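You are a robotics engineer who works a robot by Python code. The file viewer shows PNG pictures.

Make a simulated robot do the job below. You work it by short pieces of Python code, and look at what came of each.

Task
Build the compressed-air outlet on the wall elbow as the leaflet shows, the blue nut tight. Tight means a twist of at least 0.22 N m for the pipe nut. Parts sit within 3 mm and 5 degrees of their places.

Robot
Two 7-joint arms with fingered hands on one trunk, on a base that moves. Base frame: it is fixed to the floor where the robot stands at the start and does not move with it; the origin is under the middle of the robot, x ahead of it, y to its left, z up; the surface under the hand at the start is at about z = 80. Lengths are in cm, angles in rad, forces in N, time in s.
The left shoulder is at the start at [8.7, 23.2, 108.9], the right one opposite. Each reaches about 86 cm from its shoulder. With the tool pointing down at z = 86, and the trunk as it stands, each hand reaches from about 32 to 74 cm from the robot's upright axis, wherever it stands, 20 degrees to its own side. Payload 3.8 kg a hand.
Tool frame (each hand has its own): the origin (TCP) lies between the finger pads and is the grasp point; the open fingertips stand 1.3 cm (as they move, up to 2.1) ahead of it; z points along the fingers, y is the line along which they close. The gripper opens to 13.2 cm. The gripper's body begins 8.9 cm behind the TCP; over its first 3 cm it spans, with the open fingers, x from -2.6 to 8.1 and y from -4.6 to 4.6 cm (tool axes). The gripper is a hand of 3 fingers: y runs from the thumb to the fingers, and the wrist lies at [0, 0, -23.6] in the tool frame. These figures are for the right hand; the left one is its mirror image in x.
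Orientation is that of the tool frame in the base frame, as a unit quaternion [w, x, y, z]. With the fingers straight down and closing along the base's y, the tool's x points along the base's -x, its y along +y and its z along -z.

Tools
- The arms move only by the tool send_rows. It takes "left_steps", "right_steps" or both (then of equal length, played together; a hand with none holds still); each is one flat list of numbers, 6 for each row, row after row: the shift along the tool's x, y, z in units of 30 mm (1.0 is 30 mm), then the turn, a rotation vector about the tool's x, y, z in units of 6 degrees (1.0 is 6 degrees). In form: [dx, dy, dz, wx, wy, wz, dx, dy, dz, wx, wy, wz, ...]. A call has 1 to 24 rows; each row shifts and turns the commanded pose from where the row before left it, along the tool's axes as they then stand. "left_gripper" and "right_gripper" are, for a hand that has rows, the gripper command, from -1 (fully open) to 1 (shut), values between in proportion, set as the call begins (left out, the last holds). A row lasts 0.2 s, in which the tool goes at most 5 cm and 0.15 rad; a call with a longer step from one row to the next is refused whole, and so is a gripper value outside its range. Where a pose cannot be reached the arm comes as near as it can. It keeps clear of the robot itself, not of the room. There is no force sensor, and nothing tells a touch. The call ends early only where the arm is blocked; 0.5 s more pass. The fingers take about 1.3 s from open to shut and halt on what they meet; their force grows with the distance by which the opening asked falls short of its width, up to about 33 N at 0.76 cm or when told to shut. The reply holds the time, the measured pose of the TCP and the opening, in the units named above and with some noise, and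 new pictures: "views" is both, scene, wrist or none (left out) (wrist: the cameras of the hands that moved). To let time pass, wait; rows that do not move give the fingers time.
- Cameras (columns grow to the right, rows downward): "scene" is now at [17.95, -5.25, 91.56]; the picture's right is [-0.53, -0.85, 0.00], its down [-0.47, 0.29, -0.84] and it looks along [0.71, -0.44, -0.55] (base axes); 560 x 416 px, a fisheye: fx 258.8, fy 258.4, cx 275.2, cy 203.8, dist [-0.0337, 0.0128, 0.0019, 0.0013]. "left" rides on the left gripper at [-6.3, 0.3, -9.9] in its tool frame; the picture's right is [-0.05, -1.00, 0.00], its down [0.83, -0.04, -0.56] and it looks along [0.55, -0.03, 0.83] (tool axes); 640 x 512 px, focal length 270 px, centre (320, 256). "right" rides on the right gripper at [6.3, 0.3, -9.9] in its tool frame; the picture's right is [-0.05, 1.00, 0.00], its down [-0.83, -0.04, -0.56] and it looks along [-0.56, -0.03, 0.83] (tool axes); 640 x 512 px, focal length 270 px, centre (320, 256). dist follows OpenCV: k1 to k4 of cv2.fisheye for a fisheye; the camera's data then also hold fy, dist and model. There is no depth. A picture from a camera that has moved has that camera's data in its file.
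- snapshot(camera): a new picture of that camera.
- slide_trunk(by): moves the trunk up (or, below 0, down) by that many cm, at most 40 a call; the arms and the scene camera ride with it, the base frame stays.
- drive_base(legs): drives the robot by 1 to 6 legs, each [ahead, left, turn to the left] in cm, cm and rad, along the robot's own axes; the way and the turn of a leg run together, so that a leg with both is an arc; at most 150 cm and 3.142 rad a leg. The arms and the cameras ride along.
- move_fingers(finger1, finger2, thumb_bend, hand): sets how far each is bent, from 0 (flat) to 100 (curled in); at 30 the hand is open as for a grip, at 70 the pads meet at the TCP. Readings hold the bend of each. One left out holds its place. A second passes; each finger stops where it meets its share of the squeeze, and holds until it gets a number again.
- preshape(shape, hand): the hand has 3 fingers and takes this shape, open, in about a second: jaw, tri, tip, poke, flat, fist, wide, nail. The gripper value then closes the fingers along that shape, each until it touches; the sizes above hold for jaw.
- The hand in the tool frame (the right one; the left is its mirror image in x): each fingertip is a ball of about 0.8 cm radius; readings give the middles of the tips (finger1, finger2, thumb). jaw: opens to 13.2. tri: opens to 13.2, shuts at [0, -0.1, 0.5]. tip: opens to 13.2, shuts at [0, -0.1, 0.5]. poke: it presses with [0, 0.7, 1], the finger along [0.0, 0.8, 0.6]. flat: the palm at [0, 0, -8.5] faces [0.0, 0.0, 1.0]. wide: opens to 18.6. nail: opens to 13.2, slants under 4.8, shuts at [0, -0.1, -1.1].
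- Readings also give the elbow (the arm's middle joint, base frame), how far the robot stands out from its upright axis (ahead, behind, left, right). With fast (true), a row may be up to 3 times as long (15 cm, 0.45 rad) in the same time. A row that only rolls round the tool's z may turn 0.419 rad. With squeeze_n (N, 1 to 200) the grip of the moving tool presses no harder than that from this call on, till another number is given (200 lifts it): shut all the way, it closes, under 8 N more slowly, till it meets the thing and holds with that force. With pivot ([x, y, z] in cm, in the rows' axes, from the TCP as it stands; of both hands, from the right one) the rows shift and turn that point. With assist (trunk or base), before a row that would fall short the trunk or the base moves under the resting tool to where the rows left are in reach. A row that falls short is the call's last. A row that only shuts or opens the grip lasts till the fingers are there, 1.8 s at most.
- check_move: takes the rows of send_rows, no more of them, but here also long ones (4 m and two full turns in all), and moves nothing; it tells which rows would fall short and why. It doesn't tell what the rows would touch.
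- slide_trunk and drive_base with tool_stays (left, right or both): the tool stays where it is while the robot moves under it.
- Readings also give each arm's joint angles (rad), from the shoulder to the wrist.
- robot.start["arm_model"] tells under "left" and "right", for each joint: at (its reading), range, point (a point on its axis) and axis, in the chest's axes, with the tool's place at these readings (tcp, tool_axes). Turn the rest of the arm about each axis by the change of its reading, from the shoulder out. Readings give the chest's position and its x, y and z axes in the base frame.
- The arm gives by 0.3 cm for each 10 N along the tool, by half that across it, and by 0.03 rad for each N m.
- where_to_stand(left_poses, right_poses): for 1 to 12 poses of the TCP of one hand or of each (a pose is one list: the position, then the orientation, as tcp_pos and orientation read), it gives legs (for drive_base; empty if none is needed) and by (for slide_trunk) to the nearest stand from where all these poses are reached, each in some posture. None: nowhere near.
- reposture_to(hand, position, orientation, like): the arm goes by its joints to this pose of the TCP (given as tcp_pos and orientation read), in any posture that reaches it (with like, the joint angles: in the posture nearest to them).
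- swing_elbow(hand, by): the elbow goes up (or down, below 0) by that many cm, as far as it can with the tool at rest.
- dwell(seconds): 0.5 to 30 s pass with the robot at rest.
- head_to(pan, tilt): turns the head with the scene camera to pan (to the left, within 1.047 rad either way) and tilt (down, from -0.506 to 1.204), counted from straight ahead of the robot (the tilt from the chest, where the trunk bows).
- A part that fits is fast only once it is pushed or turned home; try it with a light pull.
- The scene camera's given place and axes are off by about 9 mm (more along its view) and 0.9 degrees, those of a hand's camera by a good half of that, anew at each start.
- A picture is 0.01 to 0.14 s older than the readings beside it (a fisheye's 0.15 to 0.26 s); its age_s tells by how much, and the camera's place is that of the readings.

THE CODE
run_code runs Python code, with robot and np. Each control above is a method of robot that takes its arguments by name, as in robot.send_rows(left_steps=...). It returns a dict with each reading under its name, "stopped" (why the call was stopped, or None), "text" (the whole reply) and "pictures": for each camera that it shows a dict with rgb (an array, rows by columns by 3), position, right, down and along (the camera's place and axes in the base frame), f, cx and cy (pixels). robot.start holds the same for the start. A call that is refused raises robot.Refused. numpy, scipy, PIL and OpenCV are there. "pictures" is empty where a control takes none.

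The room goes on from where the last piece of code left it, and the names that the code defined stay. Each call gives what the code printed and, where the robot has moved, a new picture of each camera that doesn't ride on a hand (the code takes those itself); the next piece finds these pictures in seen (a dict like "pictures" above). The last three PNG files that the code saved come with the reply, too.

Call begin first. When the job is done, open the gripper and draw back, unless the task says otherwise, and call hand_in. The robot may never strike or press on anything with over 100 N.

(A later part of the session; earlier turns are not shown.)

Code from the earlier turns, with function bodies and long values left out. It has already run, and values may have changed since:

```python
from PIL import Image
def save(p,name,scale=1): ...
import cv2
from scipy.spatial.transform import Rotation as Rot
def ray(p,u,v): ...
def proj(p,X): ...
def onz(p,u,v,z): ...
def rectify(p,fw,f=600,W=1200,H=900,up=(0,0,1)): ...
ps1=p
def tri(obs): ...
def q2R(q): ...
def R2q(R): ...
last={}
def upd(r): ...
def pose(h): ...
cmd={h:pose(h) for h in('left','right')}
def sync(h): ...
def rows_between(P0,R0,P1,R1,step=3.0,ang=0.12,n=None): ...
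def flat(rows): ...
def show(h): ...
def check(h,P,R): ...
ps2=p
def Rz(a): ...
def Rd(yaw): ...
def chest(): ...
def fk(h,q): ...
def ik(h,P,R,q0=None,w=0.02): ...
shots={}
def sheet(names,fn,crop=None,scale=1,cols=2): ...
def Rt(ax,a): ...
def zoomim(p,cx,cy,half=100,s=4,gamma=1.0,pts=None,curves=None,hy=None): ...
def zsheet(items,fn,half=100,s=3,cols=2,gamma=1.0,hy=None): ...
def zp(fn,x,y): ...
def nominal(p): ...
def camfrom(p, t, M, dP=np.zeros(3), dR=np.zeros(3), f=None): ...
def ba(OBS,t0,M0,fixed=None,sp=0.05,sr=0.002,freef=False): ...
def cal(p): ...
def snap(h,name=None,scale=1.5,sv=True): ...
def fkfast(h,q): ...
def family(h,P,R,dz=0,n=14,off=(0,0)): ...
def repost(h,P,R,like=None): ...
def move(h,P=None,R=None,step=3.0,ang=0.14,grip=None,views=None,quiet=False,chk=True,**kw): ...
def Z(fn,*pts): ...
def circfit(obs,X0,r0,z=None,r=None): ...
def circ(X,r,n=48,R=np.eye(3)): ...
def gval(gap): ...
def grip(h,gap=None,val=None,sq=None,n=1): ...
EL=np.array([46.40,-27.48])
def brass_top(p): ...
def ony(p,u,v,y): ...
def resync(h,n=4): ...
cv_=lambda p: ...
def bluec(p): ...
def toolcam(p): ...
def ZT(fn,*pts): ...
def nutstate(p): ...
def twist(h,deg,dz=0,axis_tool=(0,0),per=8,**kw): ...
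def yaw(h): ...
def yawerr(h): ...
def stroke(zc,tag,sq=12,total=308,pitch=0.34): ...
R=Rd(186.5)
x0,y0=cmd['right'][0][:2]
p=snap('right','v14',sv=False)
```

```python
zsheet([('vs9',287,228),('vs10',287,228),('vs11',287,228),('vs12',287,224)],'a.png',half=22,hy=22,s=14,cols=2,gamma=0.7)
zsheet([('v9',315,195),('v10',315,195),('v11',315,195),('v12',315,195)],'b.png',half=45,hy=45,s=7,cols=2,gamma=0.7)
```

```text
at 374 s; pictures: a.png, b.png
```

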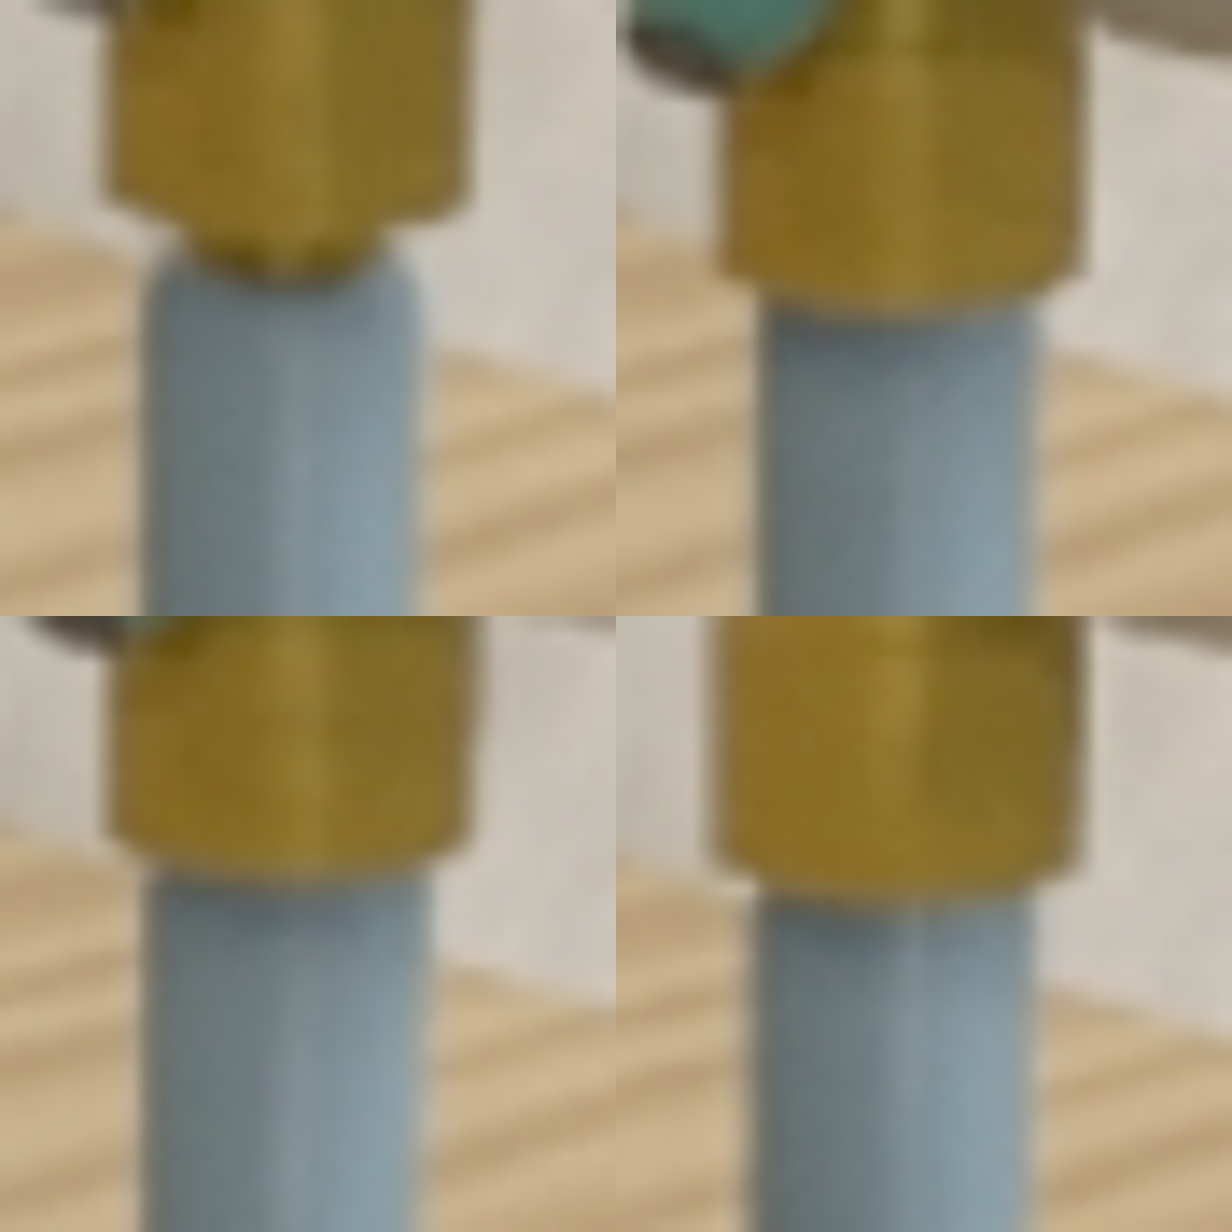

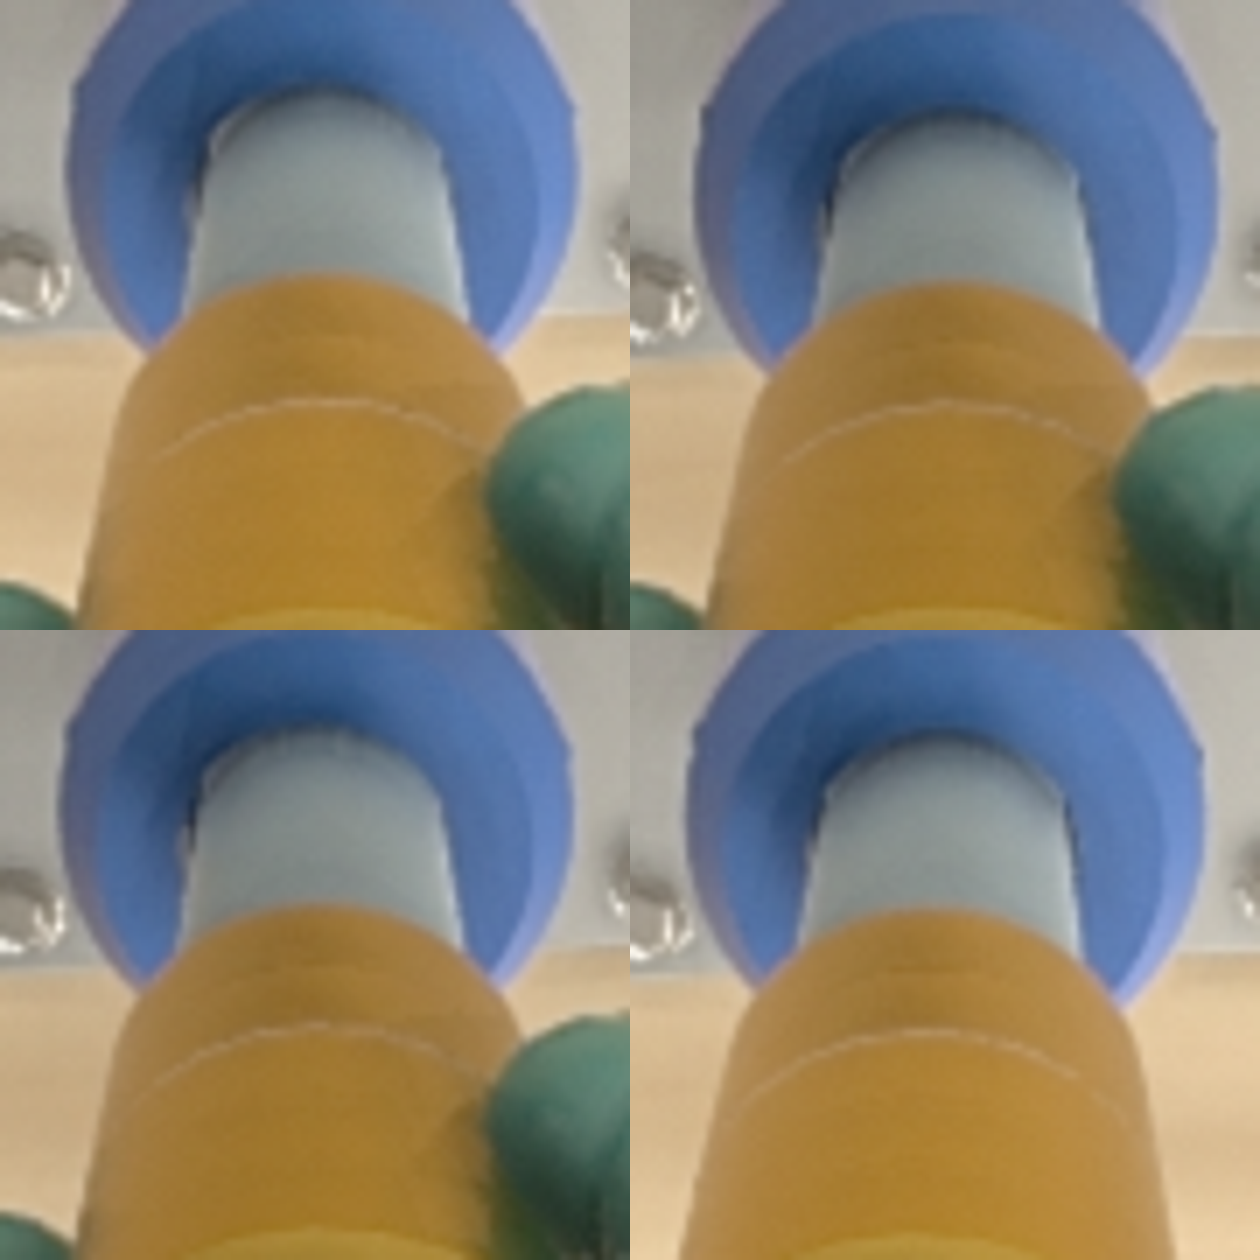

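```python
zsheet([('e7',345,110),('e6',345,145)],'a.png',half=55,hy=60,s=6,gamma=0.6)
# leaflet rectified flat, from the two scene views
def warp(p,corners,W=1500,H=1000):
    big=rectify(p,p['along'],f=500,W=2400,H=2000)
    return big
r=upd(robot.head_to(pan=0.8,tilt=0.45));pL=r['pictures']['scene'];shots['L']=pL
Image.fromarray(rectify(pL,np.array([30,20,87])-pL['position'],f=800,W=1300,H=1100)).save('b.png')
```

```text
at 376 s; pictures: scene, a.png, b.png
```

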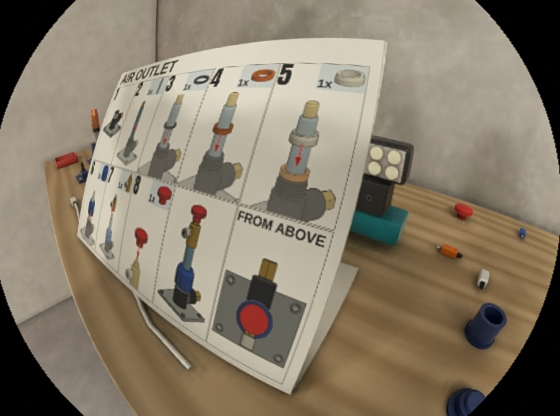

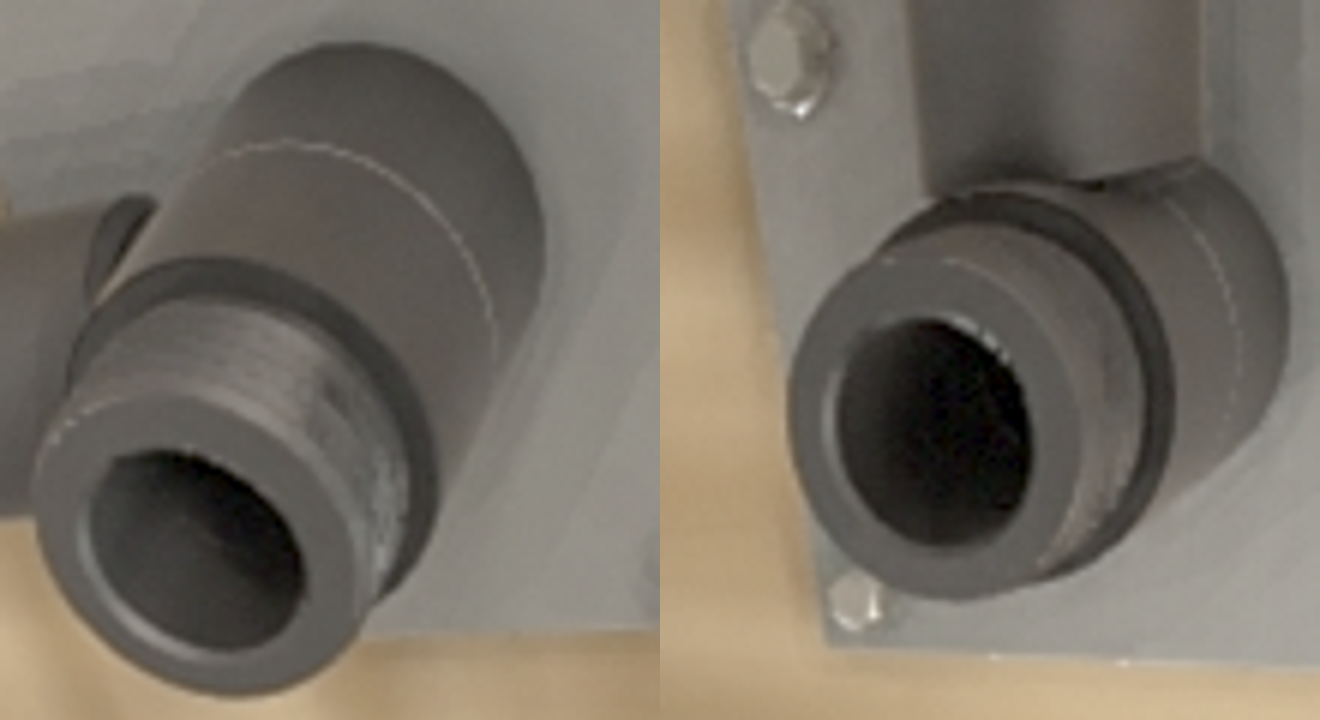

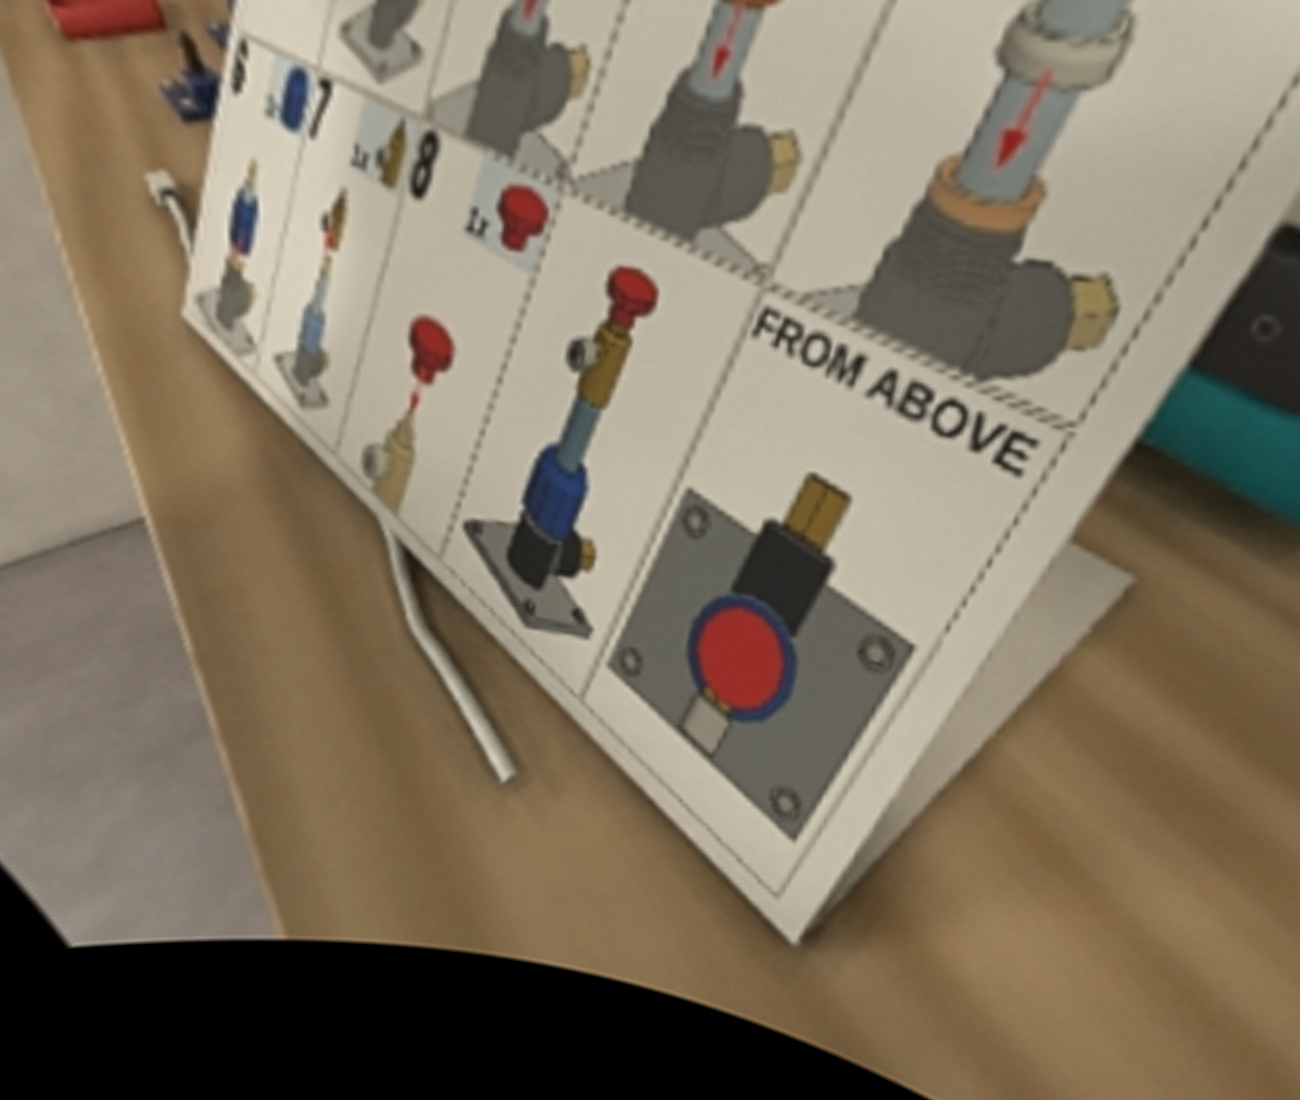

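```python
def zon(p,u,v,r):
    d=ray(p,u,v);o=p['position'];a=d[:2]@d[:2];b=2*d[:2]@(o[:2]-EL);c=(o[:2]-EL)@(o[:2]-EL)-r*r
    t=(-b-np.sqrt(max(b*b-4*a*c,0)))/(2*a);return (o+t*d)[2]
for r_ in (2.15,2.2,2.25):
    print(r_,'foot',[round(zon(*o,r_),2) for o in Z('a.png',(360,42),(460,85),(525,175),(1288,300))],'seam',[round(zon(*o,r_),2) for o in Z('a.png',(290,143),(400,180),(470,260),(1238,310))],'collar',[round(zon(*o,r_),2) for o in Z('a.png',(215,257),(340,303),(410,390),(1172,390))])
A=rectify(ps2,[0.96,0.26,-0.25],f=1240,W=3000,H=1800)
H=cv2.getPerspectiveTransform(np.float32([(957,345),(1192,347),(1278,775),(993,775)])*2,np.float32([(0,0),(700,0),(700,1200),(0,1200)]))
a1=cv2.warpPerspective(A,H,(700,1200),flags=cv2.INTER_CUBIC)
A=rectify(ps1,ps1['along'],f=1300,W=2800,H=2000)
H=cv2.getPerspectiveTransform(np.float32([(588,319),(791,324),(682,745),(481,665)])*2,np.float32([(0,0),(700,0),(700,1200),(0,1200)]))
a2=cv2.warpPerspective(A,H,(700,1200),flags=cv2.INTER_CUBIC)
Image.fromarray(np.hstack([a1,a2])).save('c.png')
```

```text
2.15 foot [np.float64(80.69), np.float64(80.8), np.float64(80.79), np.float64(80.71)] seam [np.float64(82.86), np.float64(82.87), np.float64(82.82), np.float64(82.68)] collar [np.float64(85.07), np.float64(85.1), np.float64(85.13), np.float64(85.03)]
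2.2 foot [np.float64(80.8), np.float64(80.89), np.float64(80.9), np.float64(80.87)] seam [np.float64(82.97), np.float64(82.95), np.float64(82.92), np.float64(82.82)] collar [np.float64(85.16), np.float64(85.17), np.float64(85.22), np.float64(85.17)]
2.25 foot [np.float64(80.91), np.float64(80.98), np.float64(81.01), np.float64(81.03)] seam [np.float64(83.07), np.float64(83.03), np.float64(83.01), np.float64(82.96)] collar [np.float64(85.25), np.float64(85.24), np.float64(85.3), np.float64(85.3)]
at 376 s; pictures: c.png
```

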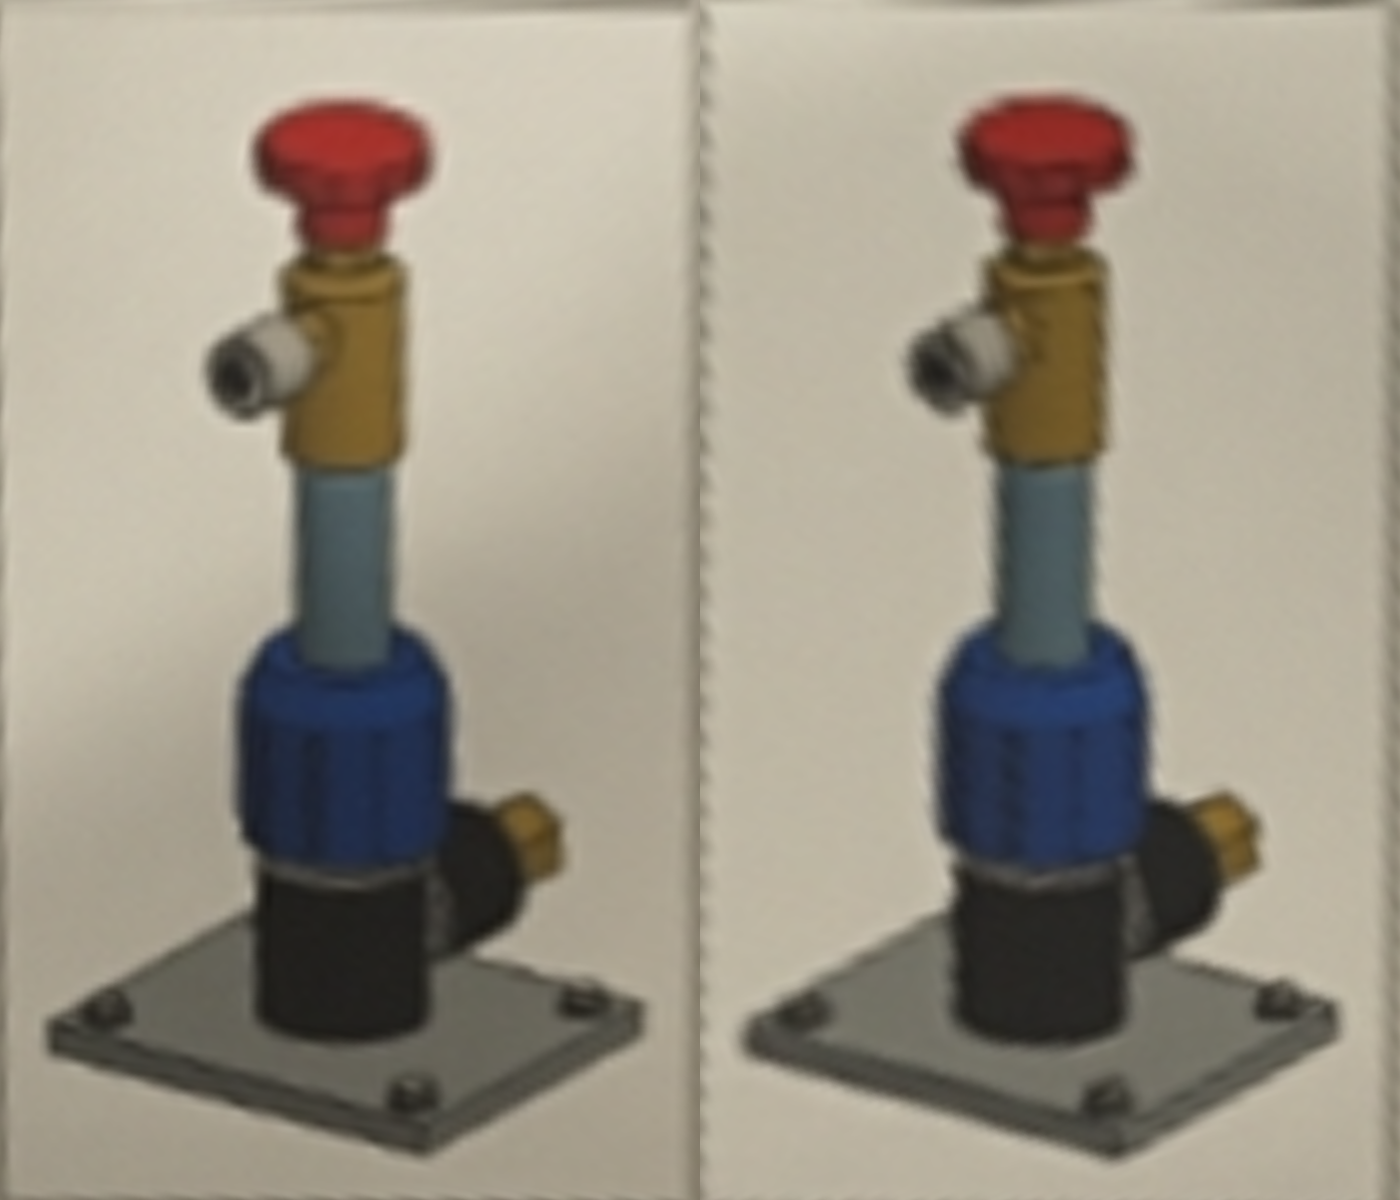

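```python
print('2nd leaflet plate corner',onz(shots['r0'],190,424,80.3).round(1),'lamp base',onz(shots['r0'],257,375,80.3).round(1),onz(shots['r0'],290,372,80.3).round(1))
move('right',[44,-27,113],Rd(96))
STAND=list(last['robot x, y, heading']);print(STAND,last['left_tcp_pos'],last['stands out'])
r=upd(robot.head_to(pan=-0.5,tilt=0.3))
r=upd(robot.drive_base(legs=[[-2.5,4,0],[0,0,0.6]]));print(r['text'])
sync('left');sync('right')
```

```text
2nd leaflet plate corner [80.2 35.1 80.3] lamp base [60.4 16.  80.3] [53.7 15.4 80.3]
right t 376.7 P [ 43.84 -26.95 112.93] err [-0.16  0.05 -0.07] rot err deg [0.   0.   0.16] gap 5.3 stopped None
[5.3, -2.14, -0.004] [48.5, 28.79, 127.71] [52.4, 28.0, 51.3, 55.4]
t: 381.3
left_tcp_pos: [21.05, 52.3, 127.76]
left_orientation: [0.001, -0.298, 0.955, 0.0]
left_finger_gap: 13.17
left_shape: jaw
left_bend: [30.0, 30.0, 30.0]
left_fingertips: [[-1.2, 7.42, 0.48], [1.24, 7.48, 0.47], [0.06, -7.52, 0.44]]
left_joint angles: [2.524, 1.344, -1.641, 1.379, -1.012, 2.012, -0.946]
left_elbow: [-5.35, 50.22, 137.29]
right_tcp_pos: [48.88, 3.51, 112.94]
right_orientation: [0.0, 0.909, -0.416, 0.0]
right_finger_gap: 5.3
right_shape: jaw
right_bend: [54.0, 54.0, 54.0]
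right_fingertips: [[1.26, 3.37, 0.5], [-1.22, 3.38, 0.51], [-0.07, -3.52, 0.4]]
right_joint angles: [2.084, 1.477, -1.309, 1.983, -1.082, 1.745, 0.904]
right_elbow: [47.33, -25.68, 130.1]
trunk travel left (down, up): [-45.2, 2.9]
robot x, y, heading: [2.38, 2.16, 0.603]
stands out: [52.4, 28.0, 51.2, 55.4]
chest position: [2.95, 2.53, 115.77]
chest axes: [[0.7968, 0.5491, -0.2521], [-0.5674, 0.8234, 0.0002], [0.2077, 0.1429, 0.9677]]
head pan, tilt: [-0.497, 0.298]
at 381 s; pictures: scene
```

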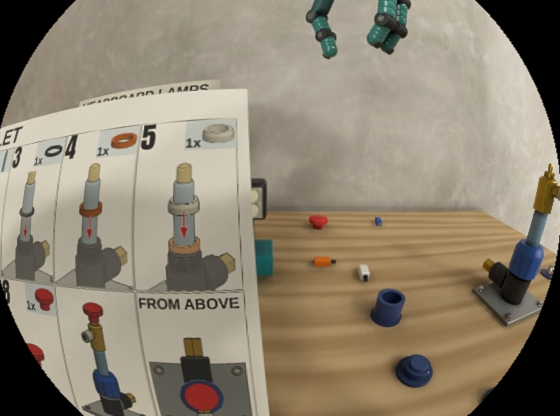

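```python
KN0=np.array([77.45,4.72,82.1])
def Rk(yw,tilt,az=19):
    ax=np.array([np.sin(np.radians(az)),-np.cos(np.radians(az)),0])
    return Rot.from_rotvec(ax*np.radians(tilt)).as_matrix()@Rd(yw)
for tilt in (0,5,10):
  for z in (82.6,90):
    Rr=Rk(199,tilt);q,e=ik('right',np.r_[KN0[:2],z],Rr);print(tilt,z,Rr[:,2].round(2),q.round(2),round(e,2),fk('right',q)[2].round(0),robot.where_to_stand(right_poses=[[*KN0[:2],z]+R2q(Rr)])['text'].replace('\n',' '))
print(check('right',[72,2,98],Rk(199,5)))
```

```text
0 82.6 [ 0.  0. -1.] [ 1.54  0.83 -1.48  0.52 -1.35  1.34 -1.31] 0.0 [ 52.  -9. 113.] legs: [[7.5, 0.0, 0.0], [0.0, 0.0, 0.262]] by: 0.0
0 90 [ 0.  0. -1.] [ 1.65  0.94 -1.47  0.65 -1.36  1.44 -1.25] 0.0 [ 52. -11. 117.] legs: [[15.0, 7.5, 0.0]] by: 0.0
5 82.6 [ 0.08  0.03 -1.  ] [ 1.52  0.97 -1.49  0.8  -1.41  1.21 -1.15] 0.0 [ 52. -13. 114.] legs: [[15.0, 7.5, 0.0]] by: 0.0
5 90 [ 0.08  0.03 -1.  ] [ 1.63  1.05 -1.47  0.88 -1.41  1.33 -1.12] 0.0 [ 52. -14. 118.] legs: [[7.5, -7.5, 0.0]] by: 0.0
10 82.6 [ 0.16  0.06 -0.98] [ 1.52  1.05 -1.51  0.98 -1.47  1.1  -1.03] 0.0 [ 52. -16. 115.] legs: [[7.5, -7.5, 0.0]] by: 0.0
10 90 [ 0.16  0.06 -0.98] [ 1.63  1.13 -1.49  1.06 -1.46  1.23 -1.02] 0.0 [ 52. -17. 118.] legs: [[7.5, 0.0, 0.0]] by: 0.0
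every row is in reach
right fingertips at the last pose, as now bent (base frame): [[74.2, -0.7, 97.6], [72.0, -1.5, 97.4], [70.8, 5.4, 97.6]]
at 381 s; pictures: scene
```

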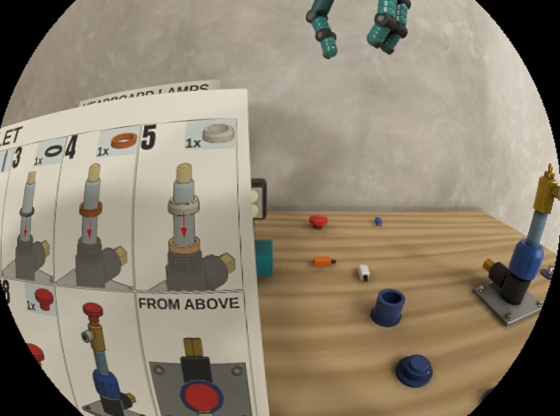

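```python
grip('right',6.6)
move('right',[68,-1,106],Rk(150,3))
move('right',[76.5,4.4,90],Rk(199,3));snap('right','g0',sv=False);print(last['right_joint angles'],last['right_elbow'])
move('right',[77,4.4,87.5],Rk(109,3));snap('right','g1',sv=False)
move('right',[76,4.4,87.5],Rk(25,3));snap('right','g2',sv=False);print(last['right_joint angles'],last['right_elbow'])
sheet(['g0','g1','g2'],'b.png')
zsheet([(n,*proj(shots[n],KN0)) for n in['g0','g1','g2','n1']],'a.png',half=60,s=5)
```

```text
grip gap 6.51 bend [50.0, 50.0, 50.0] tips [[1.18, 4.13, 0.5], [-1.2, 3.98, 0.51], [0.01, -4.25, 0.37]] None
right t 383.8 P [ 68.16  -0.81 105.8 ] err [ 0.16  0.19 -0.2 ] rot err deg [-0.05  0.1  -0.02] gap 6.53 stopped None
right t 385.8 P [76.56  4.49 90.06] err [0.06 0.09 0.06] rot err deg [-0.17  0.07  0.22] gap 6.53 stopped None
[1.604, 1.054, -1.4, 0.902, -1.443, 1.393, -1.115] [52.46, -14.88, 117.22]
right t 388.7 P [76.95  4.6  87.59] err [-0.05  0.2   0.09] rot err deg [ 0.1  -0.19  0.06] gap 6.53 stopped None
right t 391.2 P [75.98  4.5  87.37] err [-0.02  0.1  -0.13] rot err deg [ 0.07  0.25 -0.15] gap 6.53 stopped None
[1.604, 1.047, -1.515, 0.916, -1.37, 1.3, 1.932] [52.23, -14.84, 116.81]
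at 391 s; pictures: scene, b.png, a.png
```

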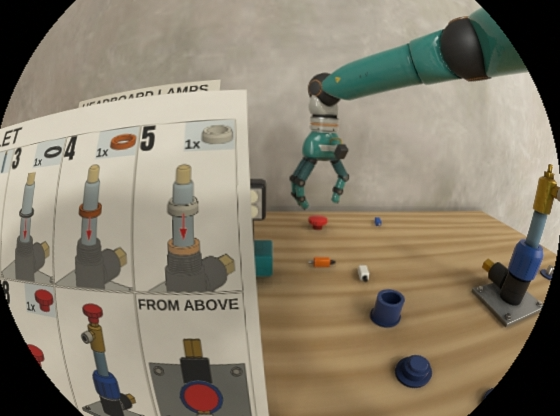

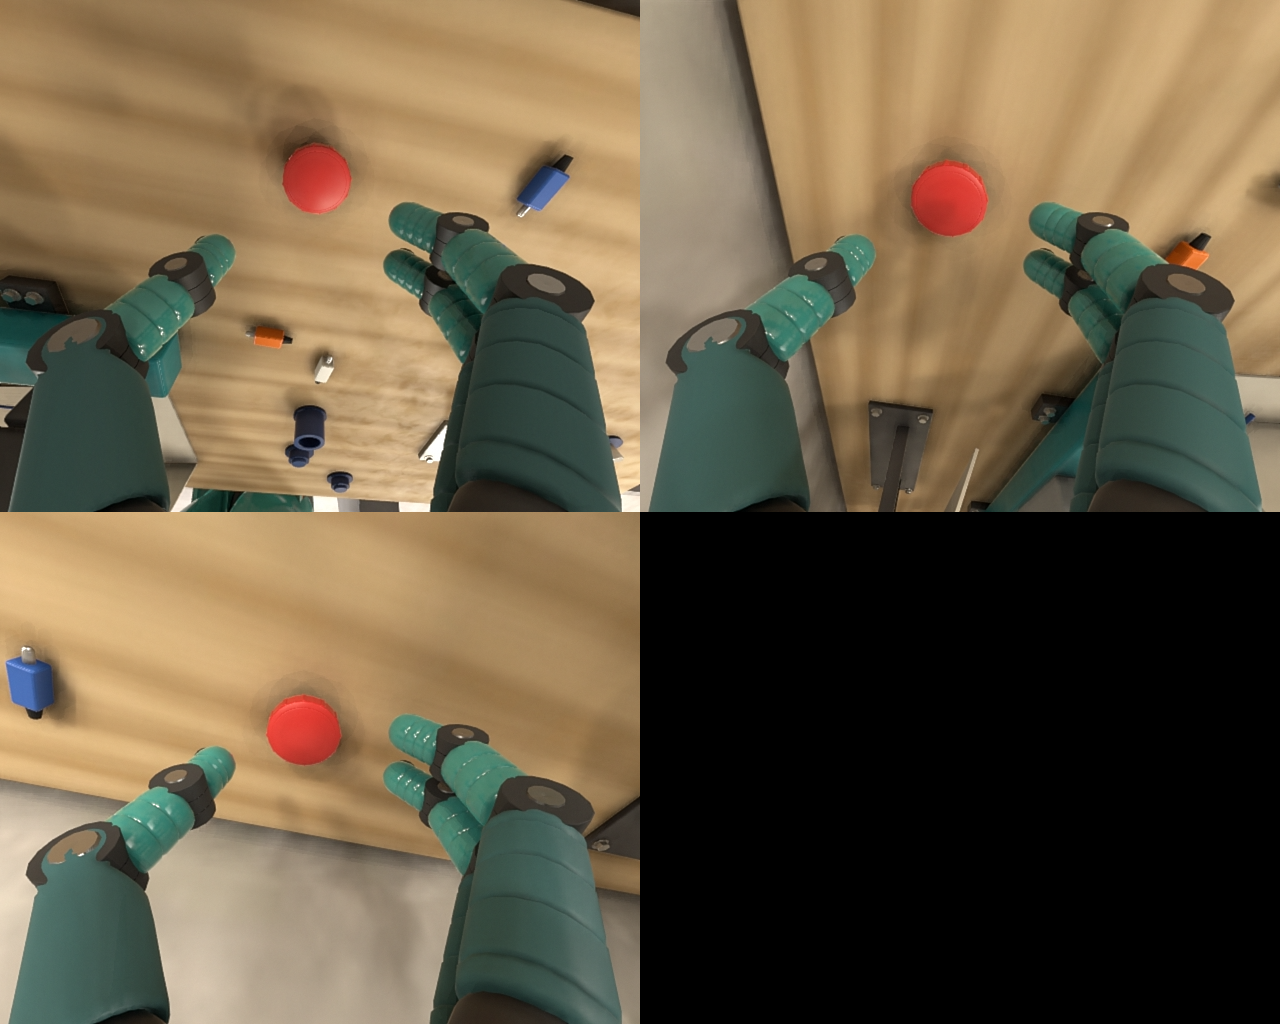

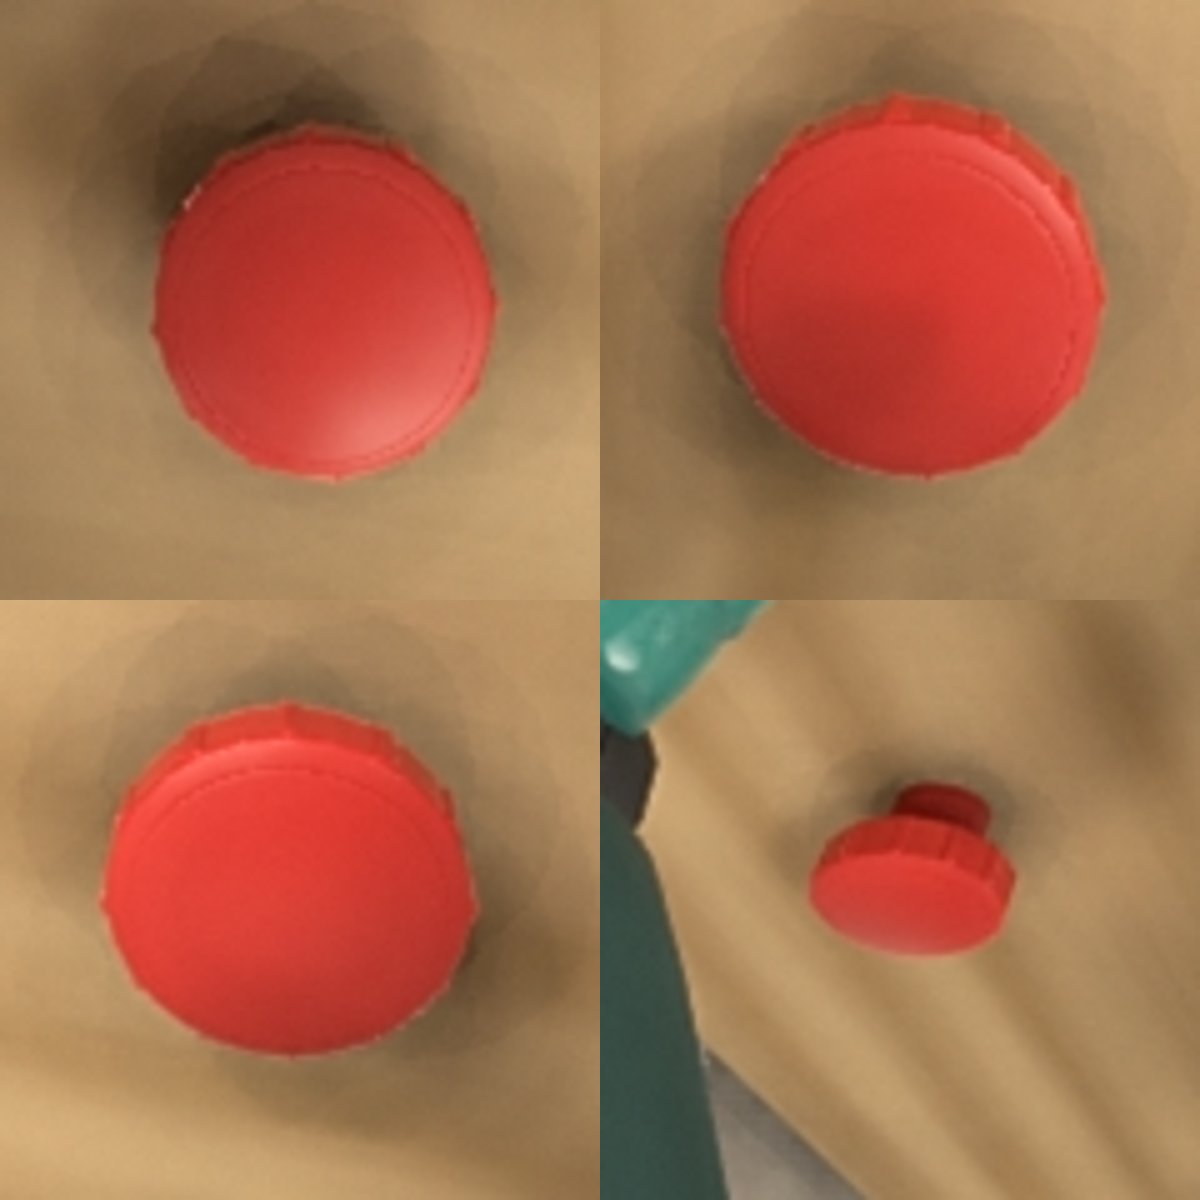

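```python
kt=circfit(Z('a.png',(326,142),(157,310),(493,310),(326,477),(912,124),(723,300),(1100,300),(915,477),(290,739),(107,900),(473,900),(290,1055),(812,890),(905,853),(1008,905),(918,955)),KN0,2.1)
kb2=circfit(Z('a.png',(345,127),(935,96),(1040,152),(320,706),(220,716),(880,817),(960,826)),KN0,2.1,r=kt[3])
p=shots['n1'];print('foot',[onz(*o,80.05).round(2) for o in Z('a.png',(935,784),(895,803),(991,810))])
```

```text
circle [77.335  4.576 82.227  2.183] rms 0.118
circle [77.372  4.737 81.228  2.183] rms 0.041
foot [array([76.99,  3.15, 80.05]), array([78.17,  3.86, 80.05]), array([75.95,  4.29, 80.05])]
at 391 s; pictures: none, as the robot has not moved
```

```python
KN=np.array([77.35,4.63]);R=Rd(52);off=-0.14*R[:,1];B=np.array([0,-0.1,0])
move('right',np.r_[KN,85.5]+off+B,R)
p=snap('right','g3',sv=False)
def redc(p):
    a=p['rgb'].astype(int);m=(a[...,0]>110)&(a[...,1]<0.5*a[...,0])&(a[...,2]<0.5*a[...,0])&(abs(a[...,1]-a[...,2])<28)
    n,l,st,c=cv2.connectedComponentsWithStats(m.astype(np.uint8));i=1+np.argmax(st[1:,4]);return st[i],c[i].round(1)
print(redc(p),proj(p,np.r_[KN,81.8]))
assert np.linalg.norm(redc(p)[1]-proj(p,np.r_[KN,81.8]))<10
move('right',np.r_[KN,82.3]+off+B,R,step=1)
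p=snap('right','g4',sv=False);print(p['tcp'][0]-off,redc(p),proj(p,np.r_[KN,81.8]))
s=snap('scene','gs4',sv=False)
zsheet([('g4',315,245,dict(curves=[proj(p,circ(np.r_[KN,82.25],2.18)),proj(p,circ(np.r_[KN,81.25],2.18))]))],'a.png',half=130,hy=80,s=5,cols=1)
zsheet([('gs4',318,212)],'b.png',half=30,hy=25,s=12,cols=1)
```

```text
right t 392.5 P [77.39  4.49 85.27] err [-0.07  0.05 -0.23] rot err deg [0.21 0.1  0.21] gap 6.53 stopped None
(array([ 268,  175,   87,   83, 5512], dtype=int32), array([310.7, 216.6])) [312.2158286 218.4693818]
right t 393.7 P [77.48  4.47 82.22] err [ 0.02  0.03 -0.08] rot err deg [0.1  0.05 0.05] gap 6.53 stopped None
[77.28346042  4.55547444 82.17946809] (array([ 255,  200,  107,   97, 7917], dtype=int32), array([307.9, 248.7])) [312.1185988  251.14858447]
at 394 s; pictures: scene, a.png, b.png
```

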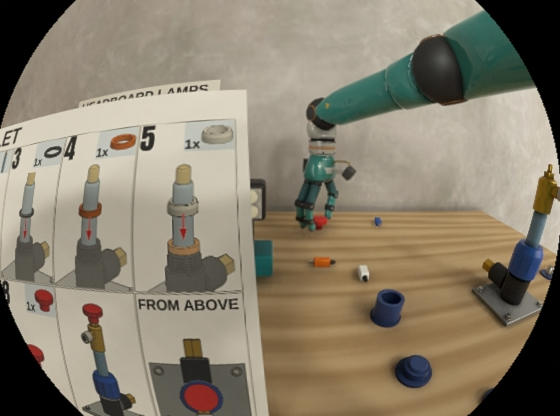

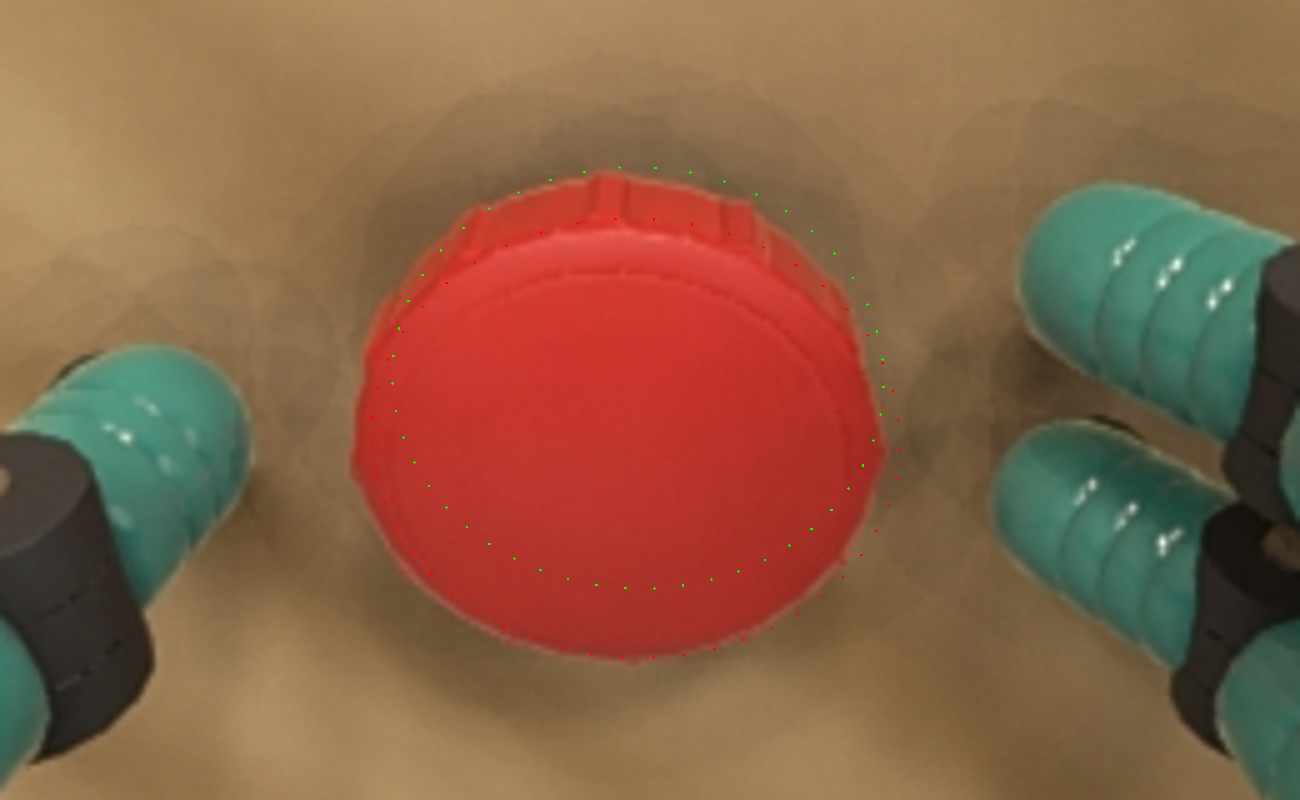

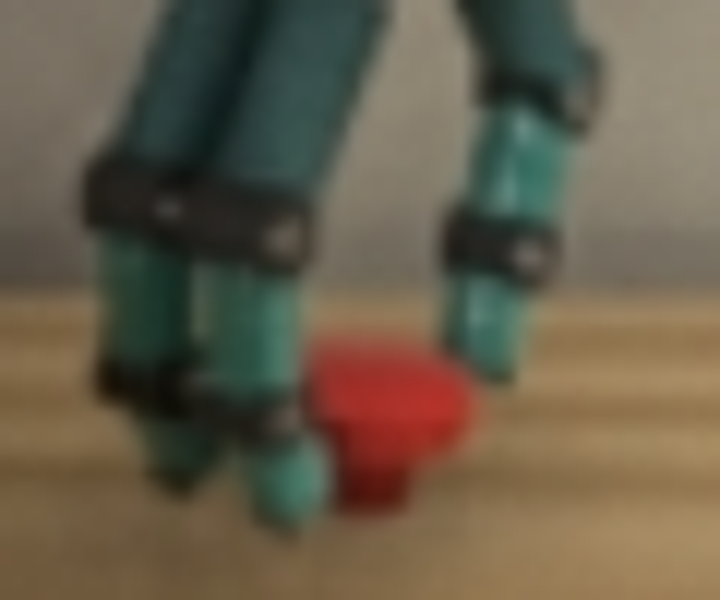

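```python
move('right',cmd['right'][0]-0.17*R[:,1]+[0,0,0.03])
p=snap('right','g5',sv=False);print(redc(p))
grip('right',4.9,sq=5)
grip('right',val=1,sq=5)
grip('right',val=1,sq=5,n=2)
p=snap('right','g6',sv=False);print(redc(p),p['tcp'][0]);ZG=p['tcp'][0][2]
grip('right',val=1,sq=18,n=2)
move('right',cmd['right'][0]+[0,0,3],step=0.8)
p=snap('right','g7',sv=False);print(redc(p));s=snap('scene','gs7',sv=False)
zsheet([('g5',312,250),('g6',312,250),('g7',312,250)],'a.png',half=80,hy=65,s=4,cols=2)
```

```text
right t 394.3 P [77.53  4.43 82.24] err [-0.06  0.09 -0.09] rot err deg [ 0.05  0.15 -0.05] gap 6.53 stopped None
(array([ 260,  199,  108,   97, 7942], dtype=int32), array([313.1, 248.3]))
grip gap 4.74 bend [55.0, 55.0, 56.0] tips [[1.2, 3.21, 0.53], [-1.21, 3.22, 0.59], [0.04, -3.27, 0.5]] None
grip gap 3.65 bend [58.0, 58.0, 59.0] tips [[1.25, 2.67, 0.49], [-1.16, 2.72, 0.66], [0.0, -2.63, 0.4]] None
grip gap 3.7 bend [59.0, 58.0, 59.0] tips [[1.25, 2.67, 0.49], [-1.16, 2.72, 0.66], [0.0, -2.63, 0.4]] None
(array([ 261,  199,  106,   97, 7905], dtype=int32), array([312.9, 248.1])) [77.52225851  4.40071638 82.27569851]
grip gap 3.57 bend [59.0, 59.0, 59.0] tips [[1.23, 2.62, 0.49], [-1.22, 2.62, 0.49], [0.02, -2.59, 0.42]] None
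right t 399.4 P [77.62  4.47 85.4 ] err [0.03 0.13 0.07] rot err deg [ 0.15 -0.05  0.05] gap 3.57 stopped None
(array([ 262,  200,  105,   97, 7867], dtype=int32), array([313.3, 248.8]))
at 399 s; pictures: scene, a.png
```

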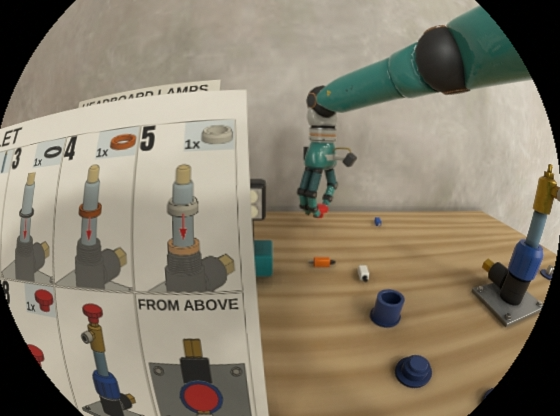

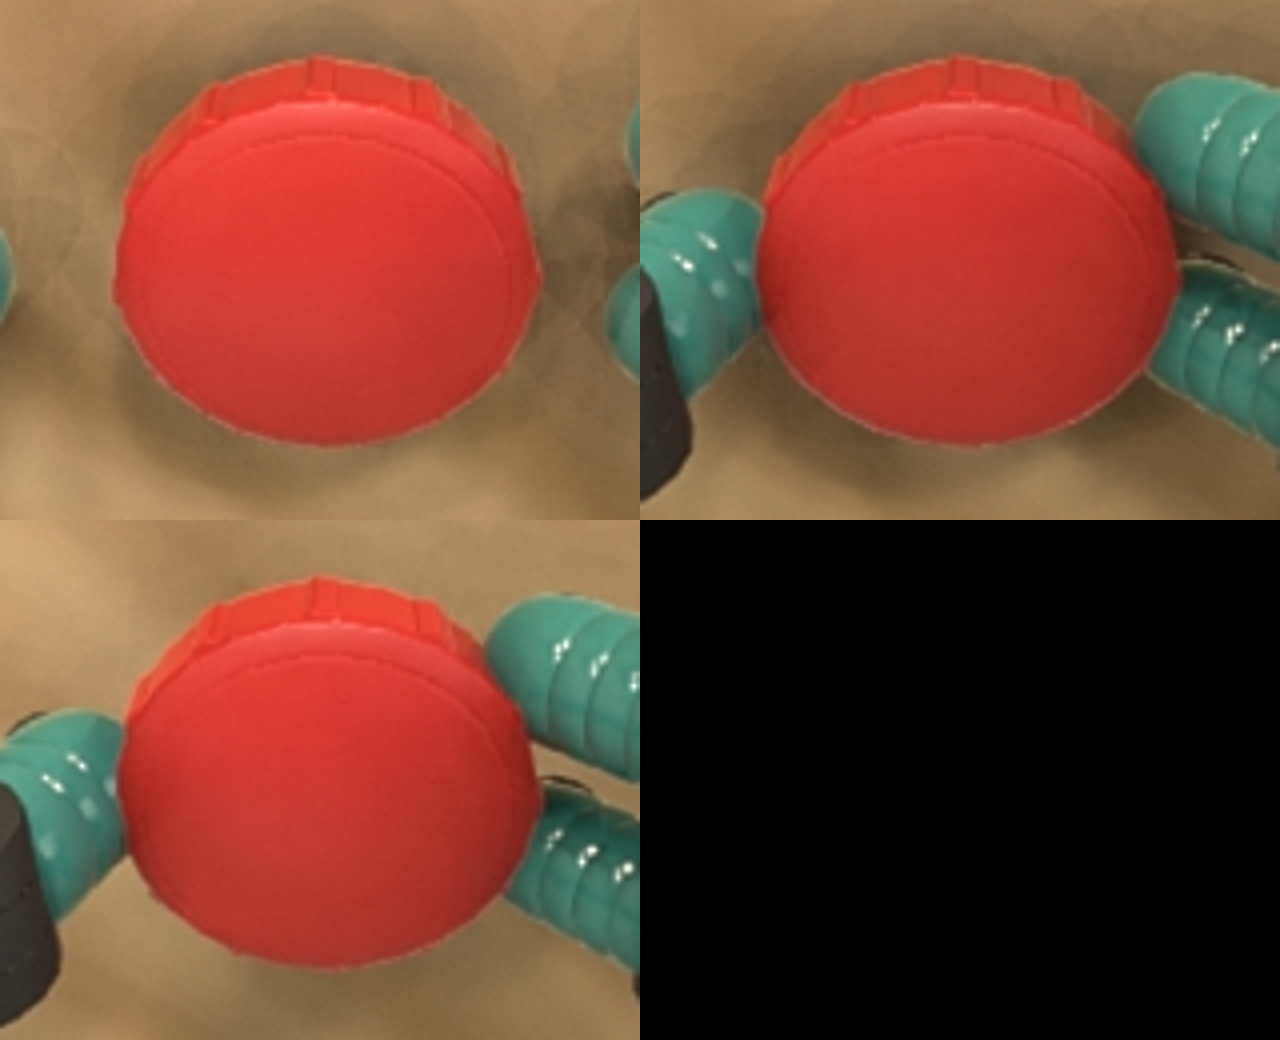

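```python
move('right',[70,1,96],step=3)
move('right',[50,0,113],Rd(87),step=3)
r=upd(robot.drive_base(legs=[[0,0,-0.603],[2.8,-4.2,0]]));print(r['stopped'],last['robot x, y, heading'],last['right_tcp_pos'])
p=snap('right','g8',sv=False);cmd['right']=p['tcp'];sync('left');print(redc(p))
upd(robot.head_to(pan=-0.67,tilt=0.1))
R=Rd(52);off=-0.14*R[:,1]
move('right',np.r_[EL,110]+off,R)
p=snap('right','g9',sv=False);s=snap('scene','gs9',sv=False)
zsheet([('v13',312,200),('v14',310,200)],'b.png',half=30,hy=30,s=10,cols=2)
zsheet([('g9',315,215),('gs9',280,185)],'a.png',half=80,hy=100,s=4)
```

```text
right t 400.9 P [69.84  0.96 95.94] err [-0.16 -0.04 -0.06] rot err deg [ 0.05 -0.1   0.05] gap 3.56 stopped None
right t 403.2 P [ 4.9880e+01 -4.0000e-02  1.1288e+02] err [-0.12 -0.04 -0.12] rot err deg [ 0.24 -0.25 -0.08] gap 3.56 stopped None
None [5.07, -2.0, 0.017] [43.54, -30.17, 112.93]
(array([ 261,  202,  106,   95, 7789], dtype=int32), array([312.6, 249.6]))
right t 408.4 P [ 46.52 -27.56 109.89] err [ 0.01  0.01 -0.11] rot err deg [-0.05  0.1  -0.05] gap 3.54 stopped None
at 408 s; pictures: scene, b.png, a.png
```

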